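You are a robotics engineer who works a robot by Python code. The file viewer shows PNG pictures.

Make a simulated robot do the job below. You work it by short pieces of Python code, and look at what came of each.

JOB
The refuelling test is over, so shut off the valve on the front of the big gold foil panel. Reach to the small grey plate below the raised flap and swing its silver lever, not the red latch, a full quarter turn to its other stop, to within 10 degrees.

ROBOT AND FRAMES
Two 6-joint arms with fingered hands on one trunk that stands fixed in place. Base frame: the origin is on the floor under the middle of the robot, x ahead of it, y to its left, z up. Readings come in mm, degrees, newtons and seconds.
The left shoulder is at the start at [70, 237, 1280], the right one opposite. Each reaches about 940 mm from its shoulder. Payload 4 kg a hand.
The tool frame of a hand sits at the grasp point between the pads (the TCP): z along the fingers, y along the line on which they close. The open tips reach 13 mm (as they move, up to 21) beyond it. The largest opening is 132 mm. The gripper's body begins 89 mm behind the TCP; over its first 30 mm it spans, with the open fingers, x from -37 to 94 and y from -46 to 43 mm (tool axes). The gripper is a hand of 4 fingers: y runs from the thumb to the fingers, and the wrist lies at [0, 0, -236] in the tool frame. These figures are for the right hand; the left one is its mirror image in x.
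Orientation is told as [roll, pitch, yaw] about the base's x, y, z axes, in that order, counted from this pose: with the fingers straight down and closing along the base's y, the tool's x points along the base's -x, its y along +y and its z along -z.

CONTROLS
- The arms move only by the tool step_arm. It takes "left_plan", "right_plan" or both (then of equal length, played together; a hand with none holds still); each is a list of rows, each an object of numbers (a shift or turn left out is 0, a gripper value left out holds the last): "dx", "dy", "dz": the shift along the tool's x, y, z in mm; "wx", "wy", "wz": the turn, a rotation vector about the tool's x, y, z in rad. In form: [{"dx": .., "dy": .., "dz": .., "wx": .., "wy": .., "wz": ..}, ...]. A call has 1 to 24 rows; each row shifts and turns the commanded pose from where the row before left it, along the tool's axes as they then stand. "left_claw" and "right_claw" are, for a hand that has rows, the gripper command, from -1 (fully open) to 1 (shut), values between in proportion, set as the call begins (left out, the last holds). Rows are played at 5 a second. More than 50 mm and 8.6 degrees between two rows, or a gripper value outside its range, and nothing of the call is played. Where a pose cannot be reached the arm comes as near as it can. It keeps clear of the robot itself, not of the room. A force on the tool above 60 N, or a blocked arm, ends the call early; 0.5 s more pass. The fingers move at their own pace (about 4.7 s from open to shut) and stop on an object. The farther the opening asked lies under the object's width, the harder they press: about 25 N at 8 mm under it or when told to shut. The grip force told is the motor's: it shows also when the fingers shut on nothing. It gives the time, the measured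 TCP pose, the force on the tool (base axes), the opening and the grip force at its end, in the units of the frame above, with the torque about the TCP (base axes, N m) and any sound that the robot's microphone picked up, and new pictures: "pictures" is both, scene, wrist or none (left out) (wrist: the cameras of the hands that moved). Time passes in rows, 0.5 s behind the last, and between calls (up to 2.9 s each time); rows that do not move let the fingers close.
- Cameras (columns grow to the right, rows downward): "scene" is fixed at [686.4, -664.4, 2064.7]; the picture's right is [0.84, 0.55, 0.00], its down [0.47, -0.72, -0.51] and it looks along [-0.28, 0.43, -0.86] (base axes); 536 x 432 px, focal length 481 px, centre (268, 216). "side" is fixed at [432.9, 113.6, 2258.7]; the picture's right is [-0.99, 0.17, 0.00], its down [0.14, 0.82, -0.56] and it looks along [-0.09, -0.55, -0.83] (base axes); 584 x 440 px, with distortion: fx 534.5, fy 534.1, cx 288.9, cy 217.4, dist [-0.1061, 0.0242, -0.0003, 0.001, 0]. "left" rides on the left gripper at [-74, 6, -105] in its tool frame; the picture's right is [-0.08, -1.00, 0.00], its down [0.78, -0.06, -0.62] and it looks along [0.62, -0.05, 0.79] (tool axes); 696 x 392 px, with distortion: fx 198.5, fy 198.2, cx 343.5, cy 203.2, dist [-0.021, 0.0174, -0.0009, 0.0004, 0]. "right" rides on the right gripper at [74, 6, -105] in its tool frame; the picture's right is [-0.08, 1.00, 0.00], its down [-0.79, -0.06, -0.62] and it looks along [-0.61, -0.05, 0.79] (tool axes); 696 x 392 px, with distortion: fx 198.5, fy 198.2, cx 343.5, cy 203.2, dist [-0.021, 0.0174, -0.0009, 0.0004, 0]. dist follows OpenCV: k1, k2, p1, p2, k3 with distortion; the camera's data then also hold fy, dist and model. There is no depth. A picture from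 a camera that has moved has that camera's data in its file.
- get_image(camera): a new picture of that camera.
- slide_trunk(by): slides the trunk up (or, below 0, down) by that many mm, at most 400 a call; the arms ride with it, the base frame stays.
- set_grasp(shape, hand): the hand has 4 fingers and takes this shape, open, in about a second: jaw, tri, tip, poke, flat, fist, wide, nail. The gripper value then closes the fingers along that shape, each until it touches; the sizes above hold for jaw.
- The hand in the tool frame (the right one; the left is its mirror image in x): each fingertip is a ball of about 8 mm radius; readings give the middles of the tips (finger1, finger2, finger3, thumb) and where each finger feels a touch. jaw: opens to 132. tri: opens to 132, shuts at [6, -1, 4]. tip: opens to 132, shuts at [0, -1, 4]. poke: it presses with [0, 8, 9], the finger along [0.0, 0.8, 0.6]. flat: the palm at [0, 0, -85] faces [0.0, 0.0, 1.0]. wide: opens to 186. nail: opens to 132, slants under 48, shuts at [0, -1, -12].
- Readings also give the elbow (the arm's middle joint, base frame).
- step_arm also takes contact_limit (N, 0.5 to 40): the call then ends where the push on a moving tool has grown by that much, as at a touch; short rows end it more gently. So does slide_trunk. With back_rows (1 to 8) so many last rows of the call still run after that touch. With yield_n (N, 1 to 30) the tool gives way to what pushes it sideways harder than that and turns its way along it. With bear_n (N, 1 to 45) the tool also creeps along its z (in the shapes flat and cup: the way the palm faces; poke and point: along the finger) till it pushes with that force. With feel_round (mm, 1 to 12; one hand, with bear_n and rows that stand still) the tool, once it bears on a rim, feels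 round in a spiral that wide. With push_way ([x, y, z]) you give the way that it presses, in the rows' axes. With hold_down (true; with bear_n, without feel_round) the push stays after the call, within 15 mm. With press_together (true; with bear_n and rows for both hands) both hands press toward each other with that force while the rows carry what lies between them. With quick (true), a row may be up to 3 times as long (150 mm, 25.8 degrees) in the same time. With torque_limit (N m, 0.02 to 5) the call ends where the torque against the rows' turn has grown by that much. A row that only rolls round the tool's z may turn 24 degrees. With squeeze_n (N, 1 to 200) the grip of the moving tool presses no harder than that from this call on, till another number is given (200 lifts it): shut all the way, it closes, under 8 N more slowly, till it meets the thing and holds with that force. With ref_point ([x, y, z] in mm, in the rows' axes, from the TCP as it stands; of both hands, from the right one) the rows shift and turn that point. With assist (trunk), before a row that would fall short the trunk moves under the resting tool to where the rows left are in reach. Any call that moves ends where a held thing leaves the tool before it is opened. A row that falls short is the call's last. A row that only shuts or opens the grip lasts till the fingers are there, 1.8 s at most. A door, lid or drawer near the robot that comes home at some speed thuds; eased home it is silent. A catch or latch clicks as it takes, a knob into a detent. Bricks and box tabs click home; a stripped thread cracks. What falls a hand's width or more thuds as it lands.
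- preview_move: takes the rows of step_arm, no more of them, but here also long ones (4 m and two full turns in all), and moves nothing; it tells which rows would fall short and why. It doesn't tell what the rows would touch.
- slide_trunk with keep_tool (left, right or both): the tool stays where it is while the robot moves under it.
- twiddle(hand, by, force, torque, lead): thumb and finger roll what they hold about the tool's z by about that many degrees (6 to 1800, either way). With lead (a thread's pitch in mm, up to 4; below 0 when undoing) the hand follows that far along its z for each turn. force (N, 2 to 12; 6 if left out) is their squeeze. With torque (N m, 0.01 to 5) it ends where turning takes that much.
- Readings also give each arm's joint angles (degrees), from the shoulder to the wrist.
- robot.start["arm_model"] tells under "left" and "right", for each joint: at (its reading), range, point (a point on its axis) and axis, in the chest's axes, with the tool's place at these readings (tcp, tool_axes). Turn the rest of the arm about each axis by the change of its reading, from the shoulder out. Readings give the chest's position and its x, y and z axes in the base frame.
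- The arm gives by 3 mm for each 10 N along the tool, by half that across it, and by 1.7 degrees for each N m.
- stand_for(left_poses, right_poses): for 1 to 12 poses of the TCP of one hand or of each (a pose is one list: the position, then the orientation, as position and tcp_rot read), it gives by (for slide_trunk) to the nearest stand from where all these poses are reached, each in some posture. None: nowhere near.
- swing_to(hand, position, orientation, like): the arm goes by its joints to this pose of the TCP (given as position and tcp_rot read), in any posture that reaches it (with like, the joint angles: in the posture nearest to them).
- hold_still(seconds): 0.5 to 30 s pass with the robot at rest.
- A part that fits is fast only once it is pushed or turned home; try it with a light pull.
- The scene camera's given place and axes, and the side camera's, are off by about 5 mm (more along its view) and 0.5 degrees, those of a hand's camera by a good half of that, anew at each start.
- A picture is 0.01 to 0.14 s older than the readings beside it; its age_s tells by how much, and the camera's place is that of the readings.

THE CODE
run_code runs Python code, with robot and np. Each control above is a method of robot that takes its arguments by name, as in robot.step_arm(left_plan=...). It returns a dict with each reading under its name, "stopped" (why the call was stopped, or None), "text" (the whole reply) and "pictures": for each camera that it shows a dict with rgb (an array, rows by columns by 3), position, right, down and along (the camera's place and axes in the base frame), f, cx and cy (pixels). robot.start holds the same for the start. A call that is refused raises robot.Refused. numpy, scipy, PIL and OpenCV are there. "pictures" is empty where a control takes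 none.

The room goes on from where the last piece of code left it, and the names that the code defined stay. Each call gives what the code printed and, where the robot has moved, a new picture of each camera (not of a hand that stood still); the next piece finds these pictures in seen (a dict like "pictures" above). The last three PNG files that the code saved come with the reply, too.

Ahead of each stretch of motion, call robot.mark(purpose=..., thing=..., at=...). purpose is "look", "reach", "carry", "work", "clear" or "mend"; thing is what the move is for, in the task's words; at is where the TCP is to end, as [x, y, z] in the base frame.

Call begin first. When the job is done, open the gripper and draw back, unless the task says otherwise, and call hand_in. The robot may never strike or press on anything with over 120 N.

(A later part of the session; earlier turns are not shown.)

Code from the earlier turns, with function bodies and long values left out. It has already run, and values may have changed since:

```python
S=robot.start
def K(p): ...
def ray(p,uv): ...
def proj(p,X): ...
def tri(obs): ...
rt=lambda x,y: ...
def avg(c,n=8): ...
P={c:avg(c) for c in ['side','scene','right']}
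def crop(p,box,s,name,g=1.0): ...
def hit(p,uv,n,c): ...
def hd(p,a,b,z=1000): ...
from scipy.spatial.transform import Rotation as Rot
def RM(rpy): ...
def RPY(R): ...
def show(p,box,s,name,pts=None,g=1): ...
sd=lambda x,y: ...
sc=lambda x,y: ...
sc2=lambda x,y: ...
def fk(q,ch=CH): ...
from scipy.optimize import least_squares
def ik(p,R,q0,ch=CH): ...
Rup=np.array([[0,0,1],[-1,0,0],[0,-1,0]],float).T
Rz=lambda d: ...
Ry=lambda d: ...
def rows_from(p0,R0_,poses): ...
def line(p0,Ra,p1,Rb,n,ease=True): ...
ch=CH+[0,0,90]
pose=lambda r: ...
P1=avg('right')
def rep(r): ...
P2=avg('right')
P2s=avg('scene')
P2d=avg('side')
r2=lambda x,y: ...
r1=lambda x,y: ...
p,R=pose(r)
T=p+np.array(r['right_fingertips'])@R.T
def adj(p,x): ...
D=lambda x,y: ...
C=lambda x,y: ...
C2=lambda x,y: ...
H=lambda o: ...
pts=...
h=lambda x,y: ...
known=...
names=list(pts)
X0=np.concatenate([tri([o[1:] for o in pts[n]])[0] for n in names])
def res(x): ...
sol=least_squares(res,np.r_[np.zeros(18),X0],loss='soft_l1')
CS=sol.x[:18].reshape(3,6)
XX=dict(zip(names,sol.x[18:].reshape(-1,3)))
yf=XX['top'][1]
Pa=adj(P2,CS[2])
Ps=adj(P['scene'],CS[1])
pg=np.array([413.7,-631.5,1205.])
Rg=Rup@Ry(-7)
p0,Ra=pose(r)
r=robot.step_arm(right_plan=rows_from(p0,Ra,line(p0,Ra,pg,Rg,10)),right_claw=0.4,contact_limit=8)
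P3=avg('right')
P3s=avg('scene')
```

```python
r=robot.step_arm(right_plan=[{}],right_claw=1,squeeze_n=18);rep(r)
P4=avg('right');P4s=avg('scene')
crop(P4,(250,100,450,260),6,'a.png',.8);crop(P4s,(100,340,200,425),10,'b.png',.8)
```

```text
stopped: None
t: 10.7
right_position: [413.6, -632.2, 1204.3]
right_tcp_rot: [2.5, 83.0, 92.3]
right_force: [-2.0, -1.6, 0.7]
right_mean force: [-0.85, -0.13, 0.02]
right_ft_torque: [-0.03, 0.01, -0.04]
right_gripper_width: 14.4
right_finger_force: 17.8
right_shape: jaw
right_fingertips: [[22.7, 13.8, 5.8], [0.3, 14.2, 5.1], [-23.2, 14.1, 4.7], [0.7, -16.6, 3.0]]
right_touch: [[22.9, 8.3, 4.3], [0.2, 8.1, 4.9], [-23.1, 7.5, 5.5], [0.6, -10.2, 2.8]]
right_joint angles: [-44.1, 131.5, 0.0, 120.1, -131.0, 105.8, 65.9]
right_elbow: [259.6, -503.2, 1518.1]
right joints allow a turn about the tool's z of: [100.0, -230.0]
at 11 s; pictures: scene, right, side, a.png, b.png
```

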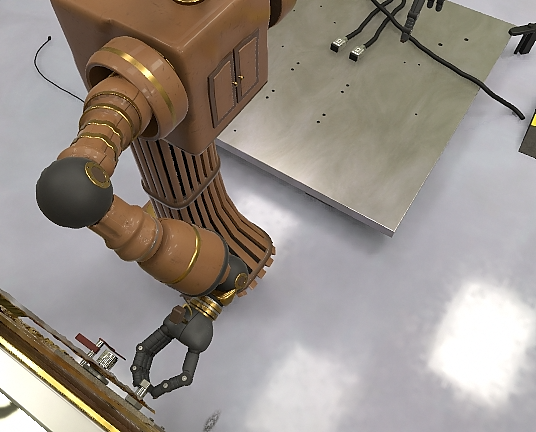

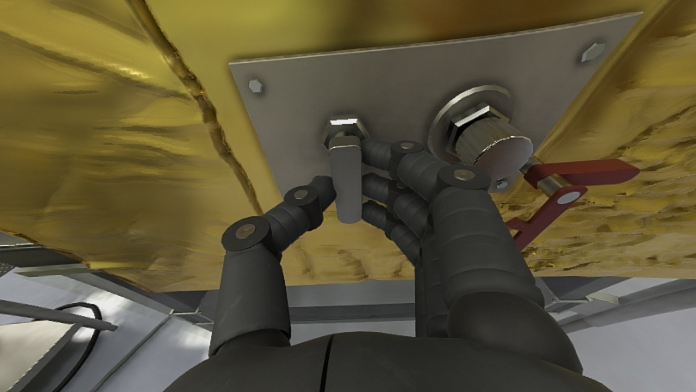

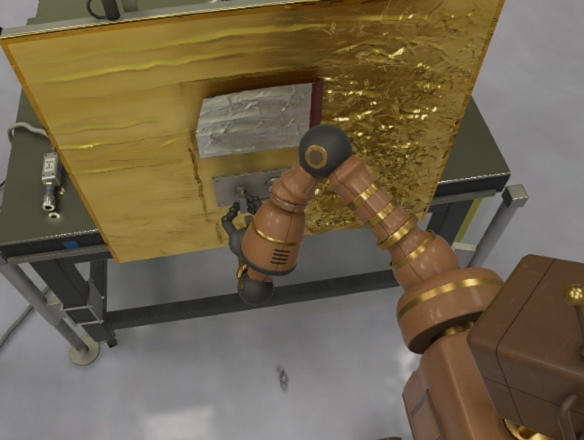

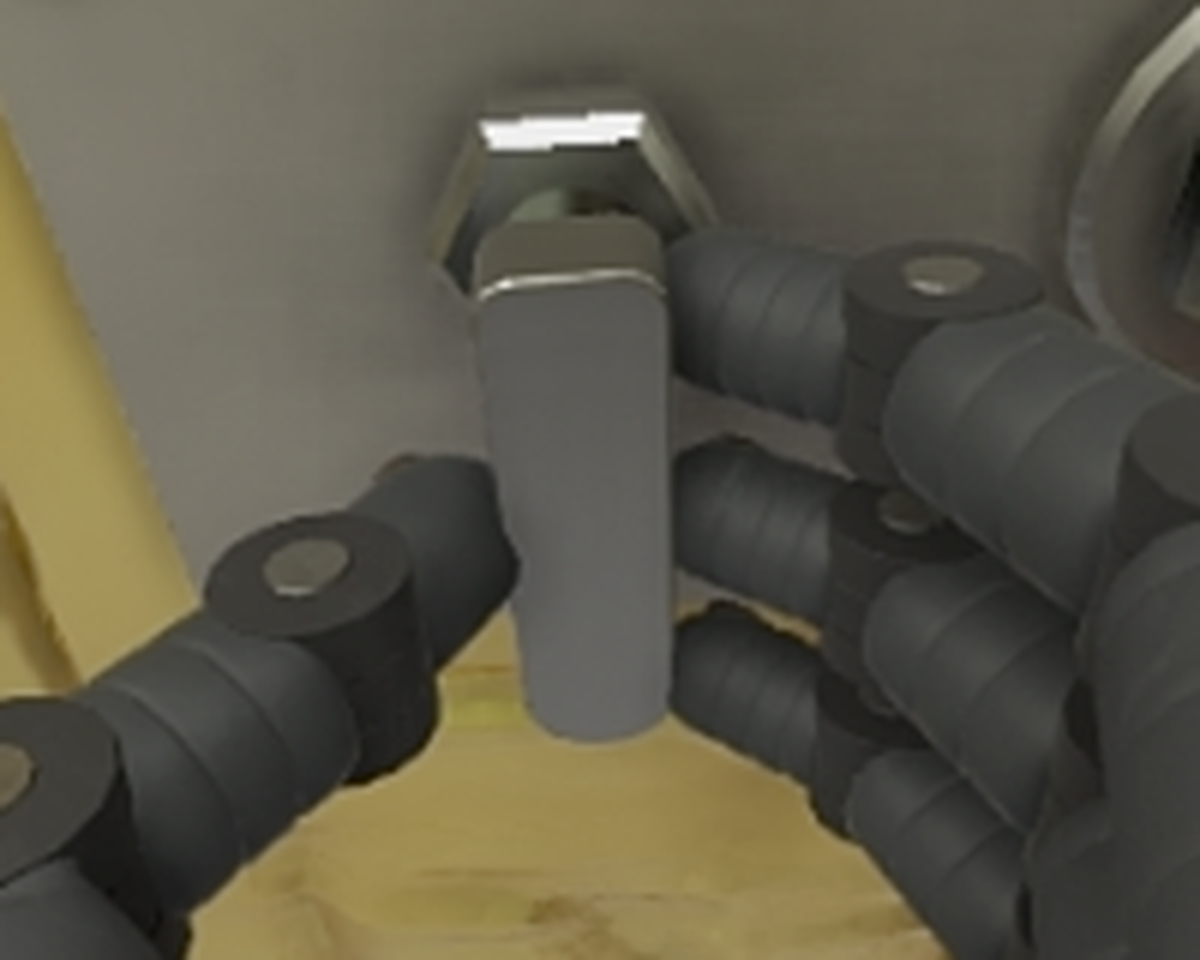

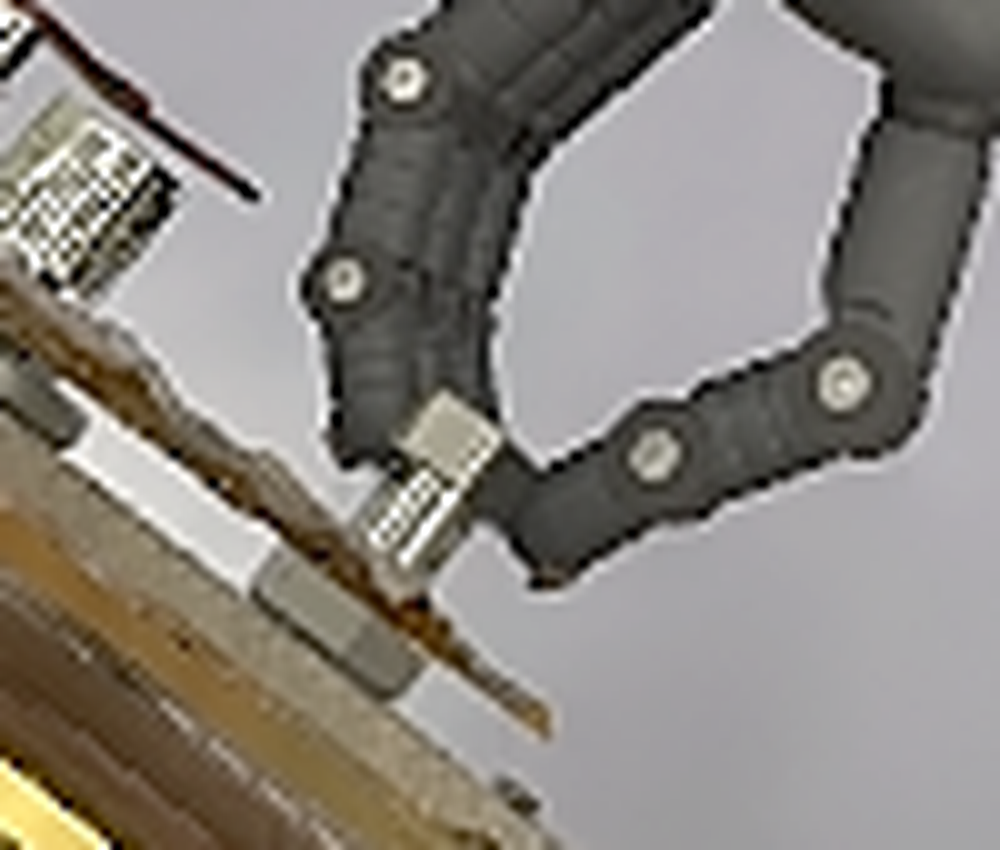

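```python
piv=np.array([414.4,-634.5,1223.5])
def arc(a): G=Ry(-a);return piv+G@(pg-piv),G@Rg
robot.mark(purpose='work',thing='silver valve lever',at=arc(90)[0].tolist())
r=robot.step_arm(right_plan=rows_from(*arc(0),[arc(a) for a in np.arange(1,9)*1.5]),torque_limit=0.5,contact_limit=15);rep(r)
P5=avg('right');crop(P5,(250,100,450,260),6,'a.png',.8)
```

```text
stopped: None
t: 12.9
right_position: [416.0, -631.7, 1204.0]
right_tcp_rot: [-59.8, 76.6, 30.9]
right_force: [-4.4, -0.3, 0.6]
right_ft_torque: [0.04, 0.19, -0.08]
right_gripper_width: 14.4
right_finger_force: 17.6
right_shape: jaw
right_fingertips: [[24.0, 12.7, 5.5], [0.3, 14.2, 5.1], [-22.0, 15.0, 5.1], [0.7, -16.6, 3.0]]
right_touch: [[22.8, 7.0, 5.5], [0.1, 7.2, 5.5], [-23.0, 8.4, 5.0], [0.0, -9.7, 3.3]]
right_joint angles: [-44.1, 130.8, 0.0, 120.5, -133.1, 106.0, 77.2]
right_elbow: [256.7, -508.4, 1516.0]
right joints allow a turn about the tool's z of: [90.0, -250.0]
at 13 s; pictures: scene, right, side, a.png
```

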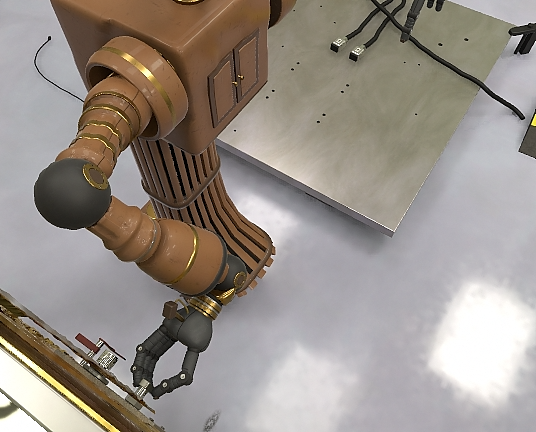

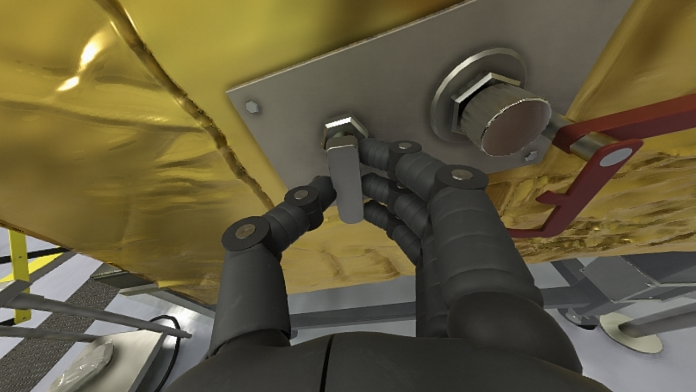

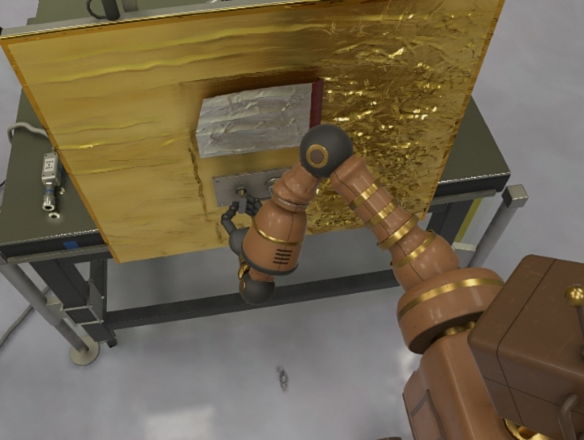

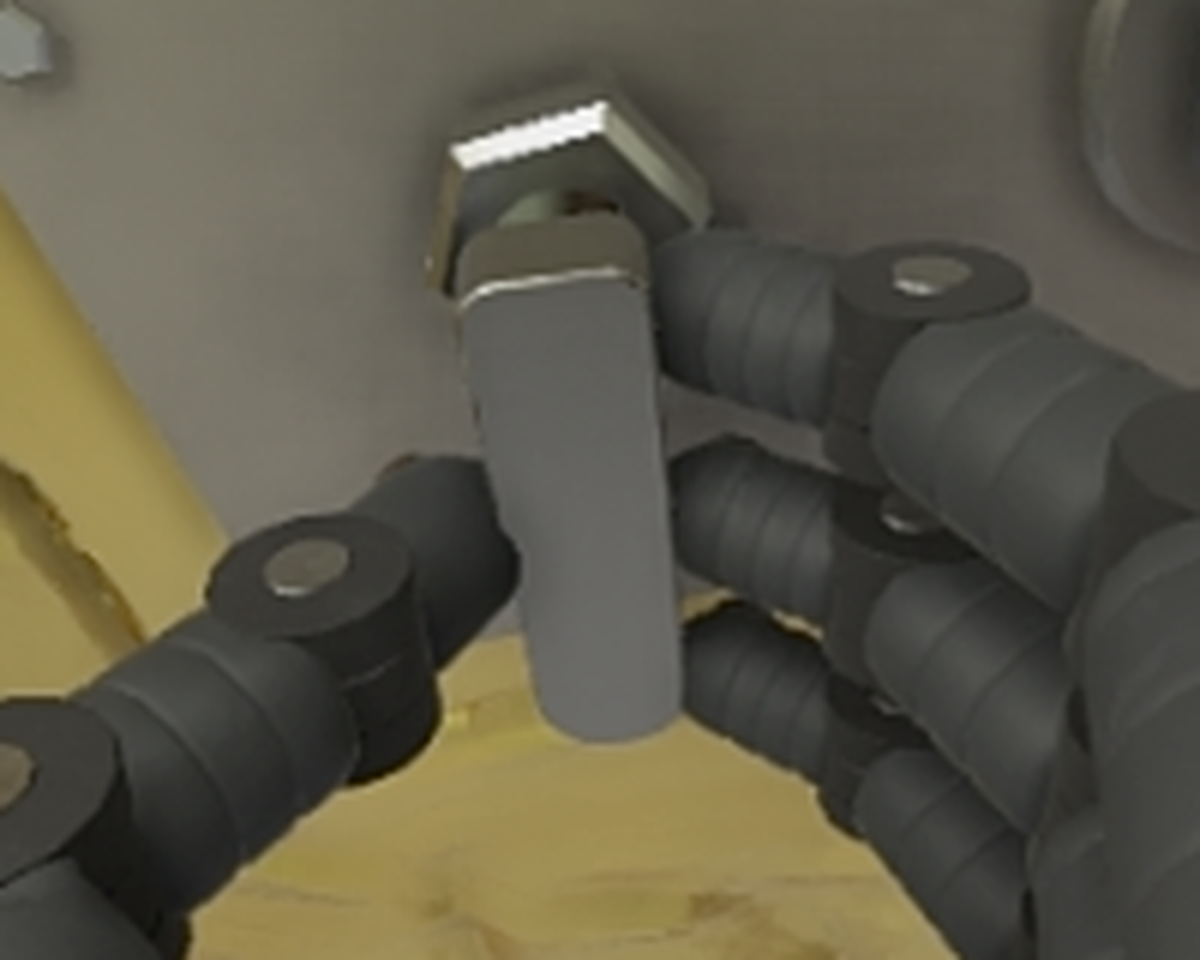

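```python
angs=list(np.linspace(12,84,17)[1:])+[87,89,90.5,92,93,94,95,96]
r=robot.step_arm(right_plan=rows_from(*arc(12),[arc(a) for a in angs]),torque_limit=0.3,contact_limit=15);rep(r)
def ang(r):
    p,R=pose(r);return -np.degrees(Rot.from_matrix(R@Rg.T).as_rotvec()[1])
def tq(r):
    p,R=pose(r);return (np.array(r['right_ft_torque'])+np.cross((p-piv)/1000,r['right_force']))[1]
print(ang(r),tq(r))
P6=avg('right');crop(P6,(250,100,450,260),6,'a.png',.8)
P6s=avg('scene');crop(P6s,(100,340,200,425),10,'b.png',.8)
```

```text
stopped: None
t: 18.0
right_position: [432.4, -632.1, 1221.8]
right_tcp_rot: [-90.3, -5.4, 6.8]
right_force: [-4.2, 2.3, -10.0]
right_ft_torque: [0.08, 0.31, 0.04]
right_gripper_width: 15.2
right_finger_force: 17.6
right_shape: jaw
right_fingertips: [[24.0, 12.7, 5.5], [0.3, 14.2, 5.1], [-23.1, 16.1, 6.3], [0.2, -17.0, 3.1]]
right_touch: [[22.0, 7.2, 5.5], [-1.3, 9.2, 4.3], [-23.8, 10.8, 6.2], [1.2, -8.5, 4.1]]
right_joint angles: [-45.6, 130.0, 0.0, 121.0, -142.4, 110.7, 159.4]
right_elbow: [256.6, -512.1, 1511.1]
right joints allow a turn about the tool's z of: [10.0, -330.0]
95.39646695680584 0.4971400000000002
at 18 s; pictures: scene, right, side, a.png, b.png
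```

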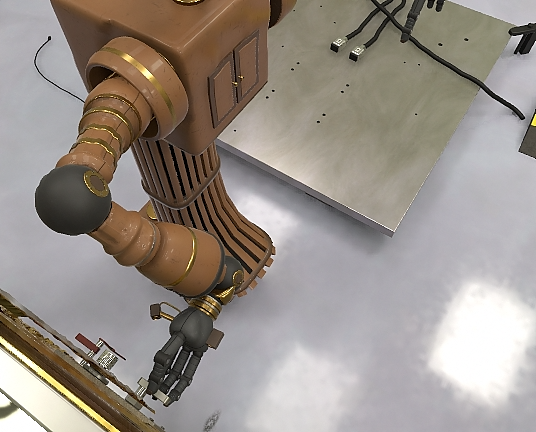

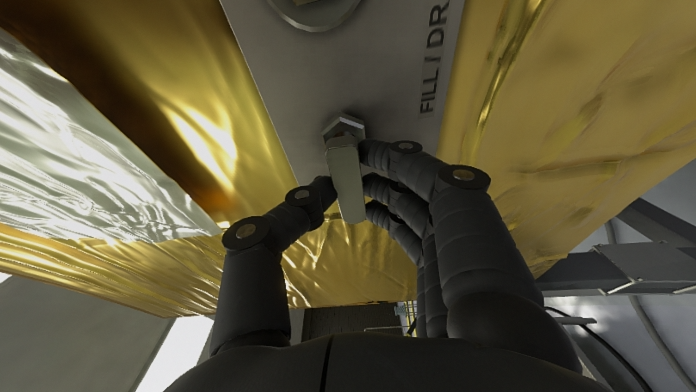

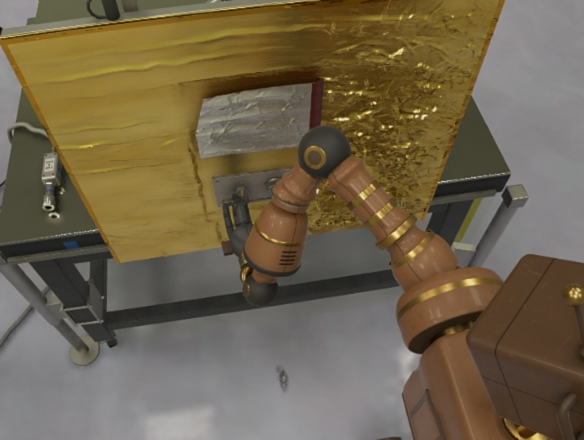

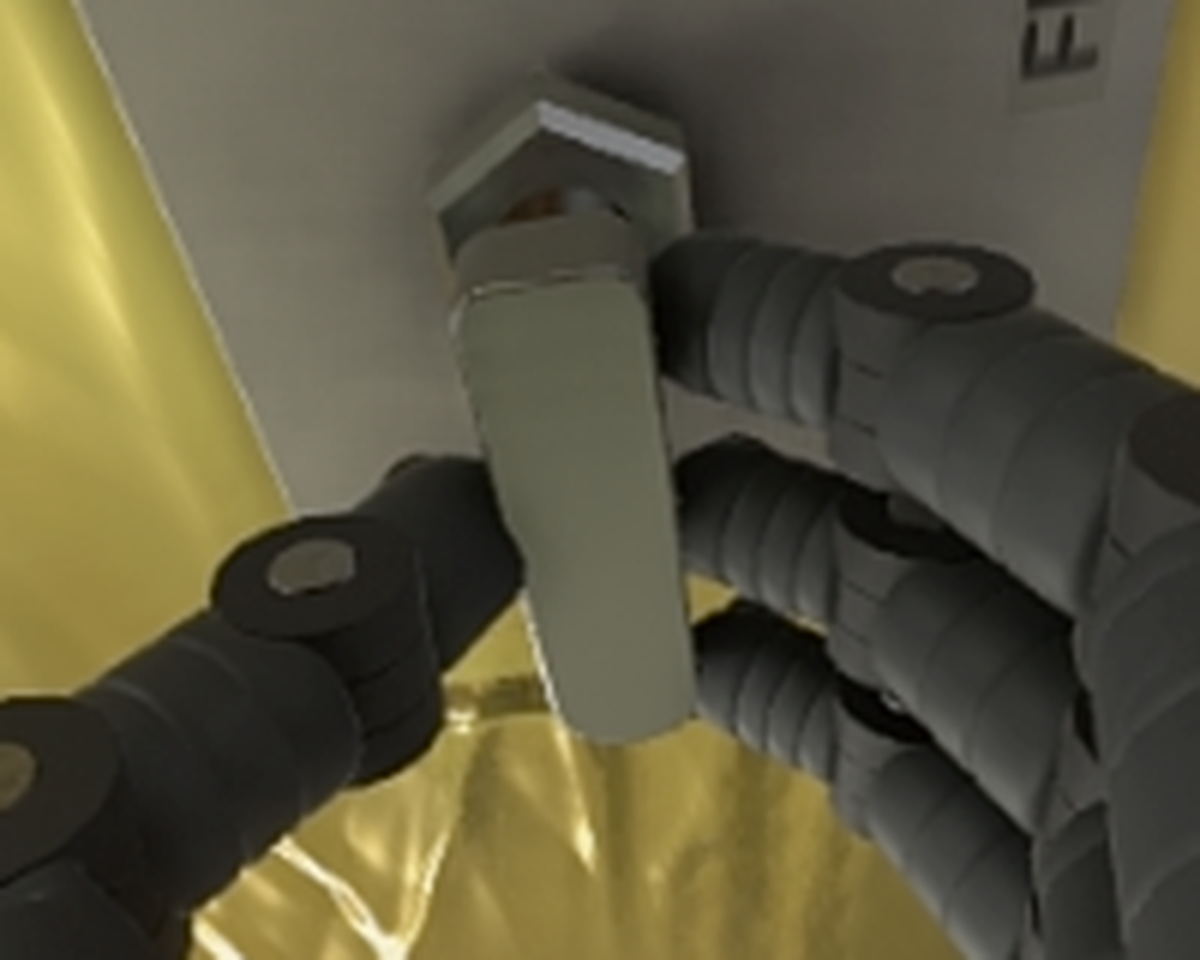

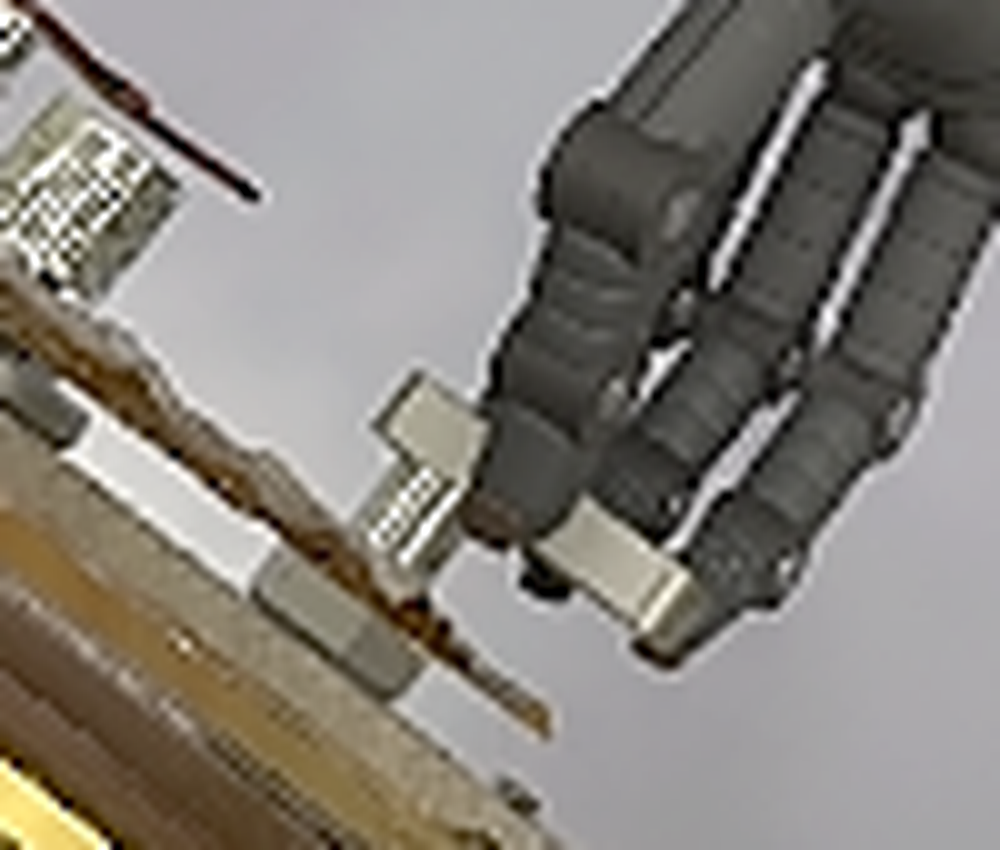

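```python
def lev(Pp,a,b,y=-628.6,o=(250,100),s=6):
    Pa=adj(Pp,CS[2]);A,B=[hit(Pa,(o[0]+u/s-.5,o[1]+v/s-.5),[0,1,0],y) for u,v in (a,b)]
    d=B-A;return A.round(1),B.round(1),round(np.degrees(np.arctan2(d[0],-d[2])),1)
print('start',lev(P3,(578,275),(606,741)))
print('now',lev(P6,(548,281),(628,742)))
print('plate edge',lev(P6,(75,0),(292,505),-671))
pa,Ra=arc(96)
pend=np.array([445,-565,1226.]);Rend=Rot.from_euler('x',14,degrees=True).as_matrix()@arc(92)[1]
print(Rend[:,2])
back=rows_from(pa,Ra,line(pa,Ra,pend,Rend,8))
print(robot.preview_move(right_plan=back)['text'])
for yy,xx,ll in ((-565,445,14),(-545,445,20),(-535,445,25),(-535,430,25),(-535,430,30)):
    q,e=ik(np.array([xx,yy,1230.]),Rot.from_euler('x',ll,degrees=True).as_matrix()@arc(92)[1],r['right_joint angles'],ch);print(q.round(),e)
```

```text
start (array([ 413.7, -628.6, 1237.1]), array([ 414.2, -628.6, 1174.1]), np.float64(0.4))
now (array([ 400.3, -628.6, 1220.5]), array([ 463.6, -628.6, 1221.8]), np.float64(91.2))
plate edge (array([ 382., -671., 1268.]), array([ 451.9, -671. , 1267.7]), np.float64(89.7))
[ 0.12 -0.96 -0.24]
every row is in reach
right fingertips at the last pose, as now bent (base frame): [[424.0, -570.0, 1211.0], [447.0, -568.0, 1212.0], [470.0, -566.0, 1211.0], [446.0, -573.0, 1241.0]]
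[ -38.  146.    0.  127. -121.   94.  162.] 1.7797629014982023e-12
[ -34.  147.    0.  129. -116.   88.  161.] 4.001778219062748
[ -30.  147.    0.  129. -113.   84.  159.] 4.389942893321249
[ -30.  146.    0.  131. -113.   86.  160.] 4.9654642239246e-13
[ -26.  142.    0.  131. -112.   84.  156.] 8.644409428328219e-14
at 18 s; pictures: scene, side
```

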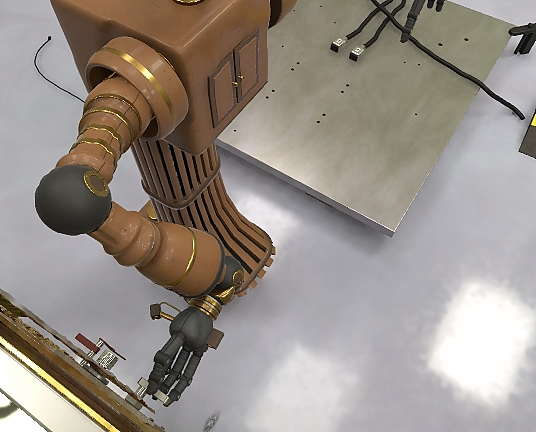

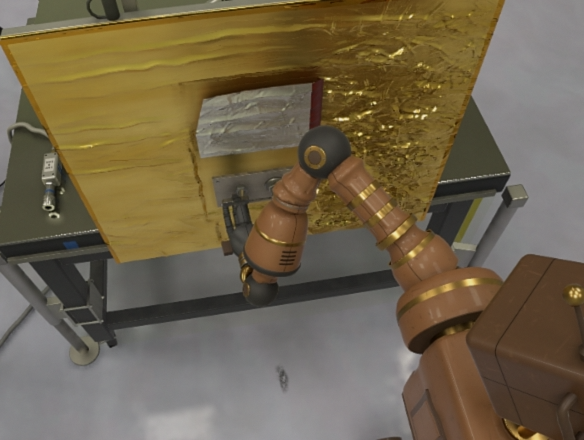

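```python
pend=np.array([428,-515,1232.]);Rend=Rot.from_euler('x',35,degrees=True).as_matrix()@arc(92)[1]
path=line(pa,Ra,pend,Rend,11)
q=r['right_joint angles'];errs=[]
for p_,R_ in path:
    q,e=ik(p_,R_,q,ch);errs.append(round(e,1))
print(errs,q)
assert max(errs)<5
robot.mark(purpose='clear',thing='silver valve lever',at=pend.tolist())
r=robot.step_arm(right_plan=[{}],right_claw=0.35);print(r['right_gripper_width'],r['right_force'],r.get('right_touch'))
assert r['right_gripper_width']>32 and not r['stopped']
r=robot.step_arm(right_plan=rows_from(pa,Ra,path),right_claw=-0.6);rep(r)
P7=avg('right');P7s=avg('scene');P7d=avg('side')
crop(P7,(150,0,450,200),4,'a.png',.8);crop(P7s,(50,310,190,430),8,'b.png');crop(P7d,(205,165,305,230),12,'c.png',.8)
```

```text
[np.float64(0.0), np.float64(0.0), np.float64(0.0), np.float64(0.0), np.float64(0.0), np.float64(0.0), np.float64(0.0), np.float64(0.0), np.float64(0.0), np.float64(0.0), np.float64(0.0)] [ -22.95  145.22    0.    132.28 -106.6    78.76  155.  ]
42.1 [-0.1, -0.1, -0.5] None
stopped: None
t: 23.3
right_position: [428.5, -516.0, 1233.0]
right_tcp_rot: [-55.2, -5.5, 4.6]
right_force: [0.8, -0.8, -0.2]
right_ft_torque: [0.0, 0.02, -0.03]
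right_gripper_width: 104.2
right_finger_force: 0.1
right_shape: jaw
right_fingertips: [[23.5, 60.0, 5.0], [0.8, 60.3, 4.8], [-22.6, 61.2, 5.0], [0.4, -63.1, 3.7]]
right_joint angles: [-23.0, 145.4, 0.0, 132.1, -106.4, 78.6, 154.8]
right_elbow: [214.8, -440.1, 1627.4]
right joints allow a turn about the tool's z of: [10.0, -320.0]
at 23 s; pictures: scene, right, side, a.png, b.png, c.png
```

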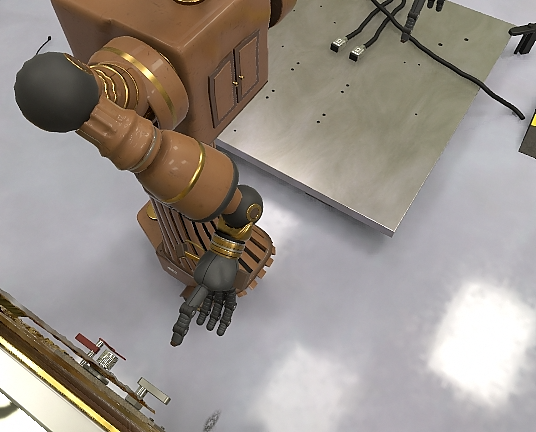

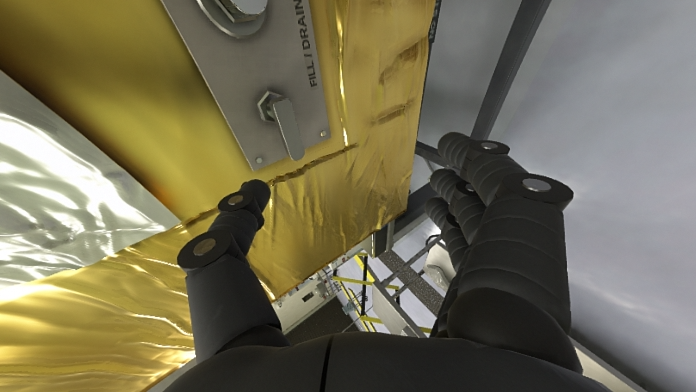

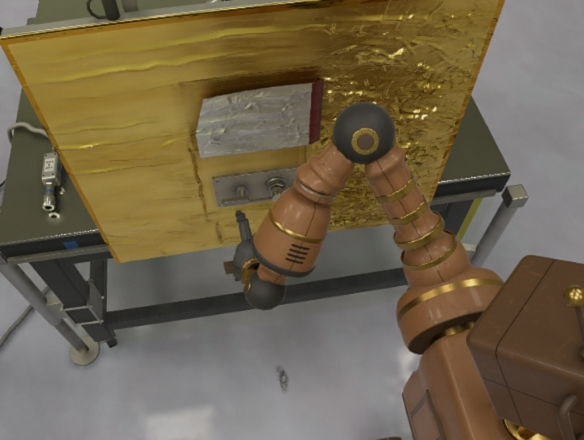

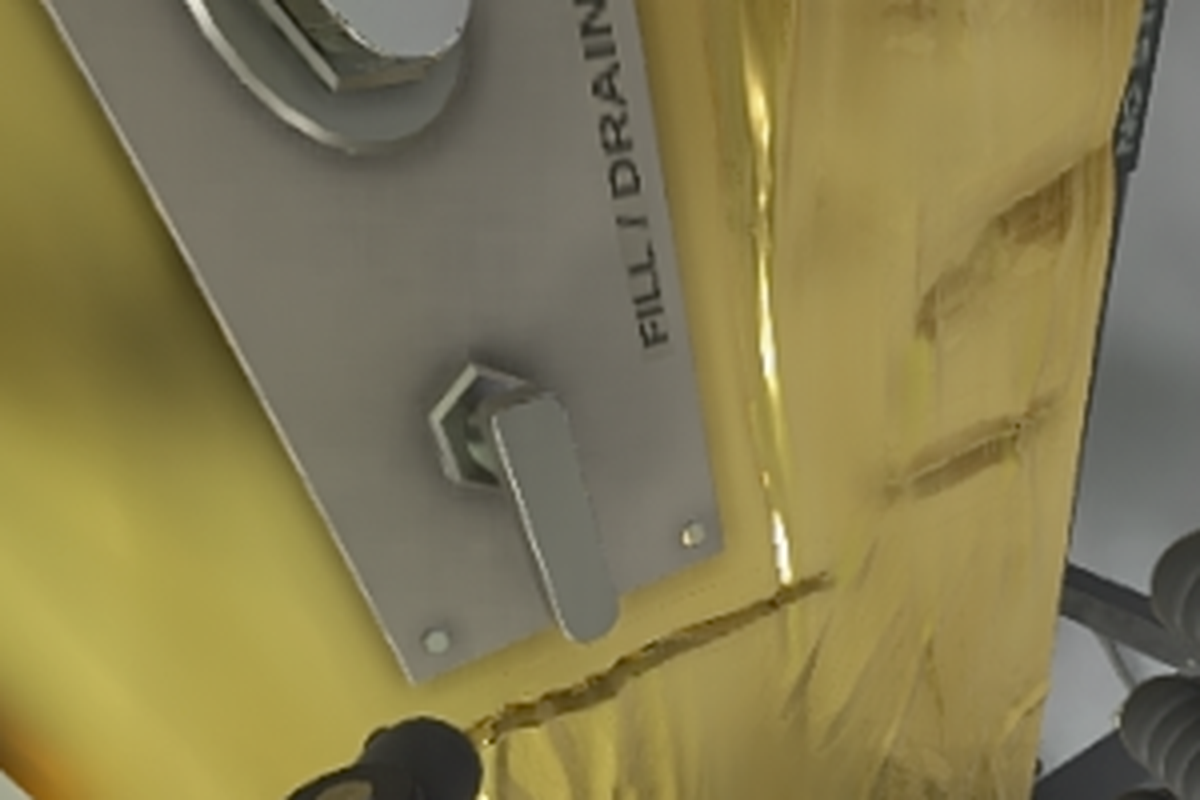

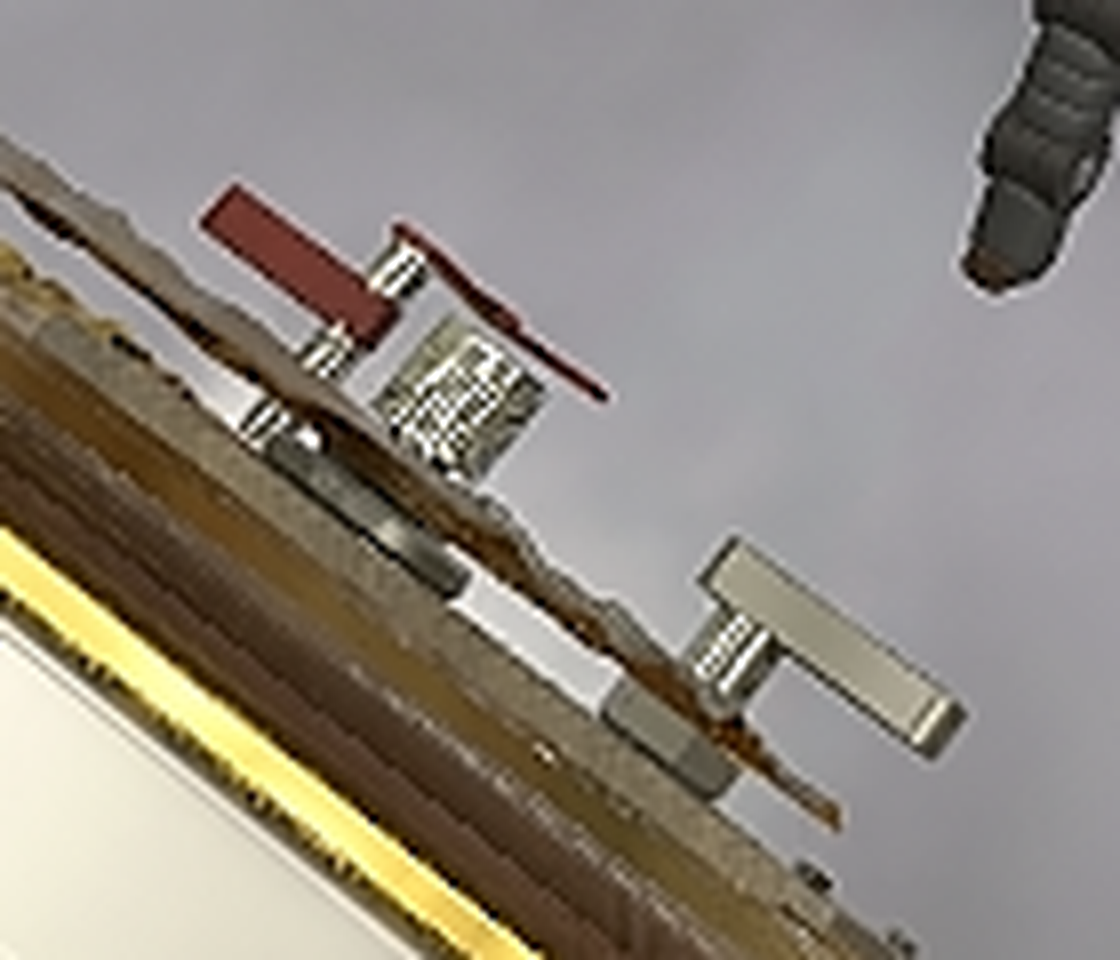

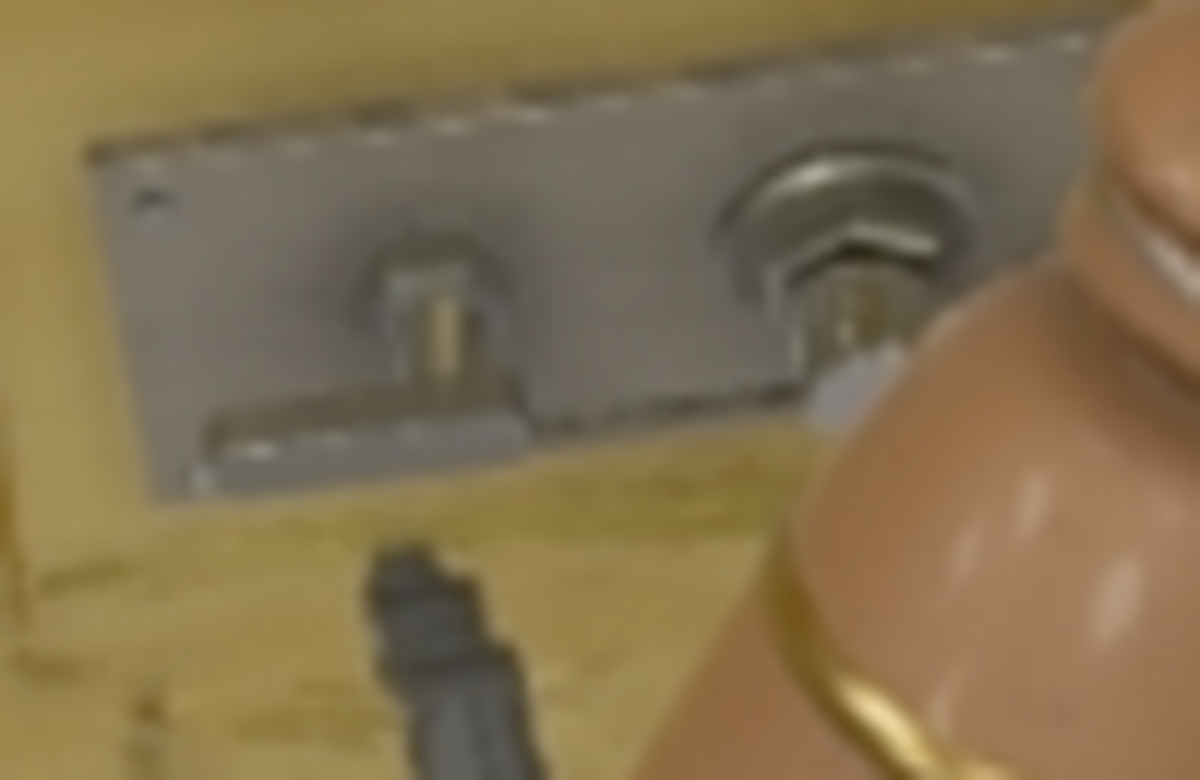

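```python
print('lever',lev(P7,(496,425),(566,630),o=(150,0),s=4))
print('plate edge',lev(P7,(48,0),(415,683),-671,o=(150,0),s=4))
p,R=pose(r);print(p+np.array(r['right_fingertips'])@R.T)
```

```text
lever (array([ 403.4, -628.6, 1228.5]), array([ 457.3, -628.6, 1228.4]), np.float64(89.9))
plate edge (array([ 331.8, -671. , 1267.7]), array([ 477.2, -671. , 1267.3]), np.float64(89.8))
[[ 407.75 -487.44 1178.87]
 [ 430.25 -485.29 1180.91]
 [ 453.53 -483.06 1182.3 ]
 [ 426.49 -555.34 1282.44]]
at 23 s; pictures: none, as the robot has not moved
```

Request:
hand_in()

```text
Handed in.
```

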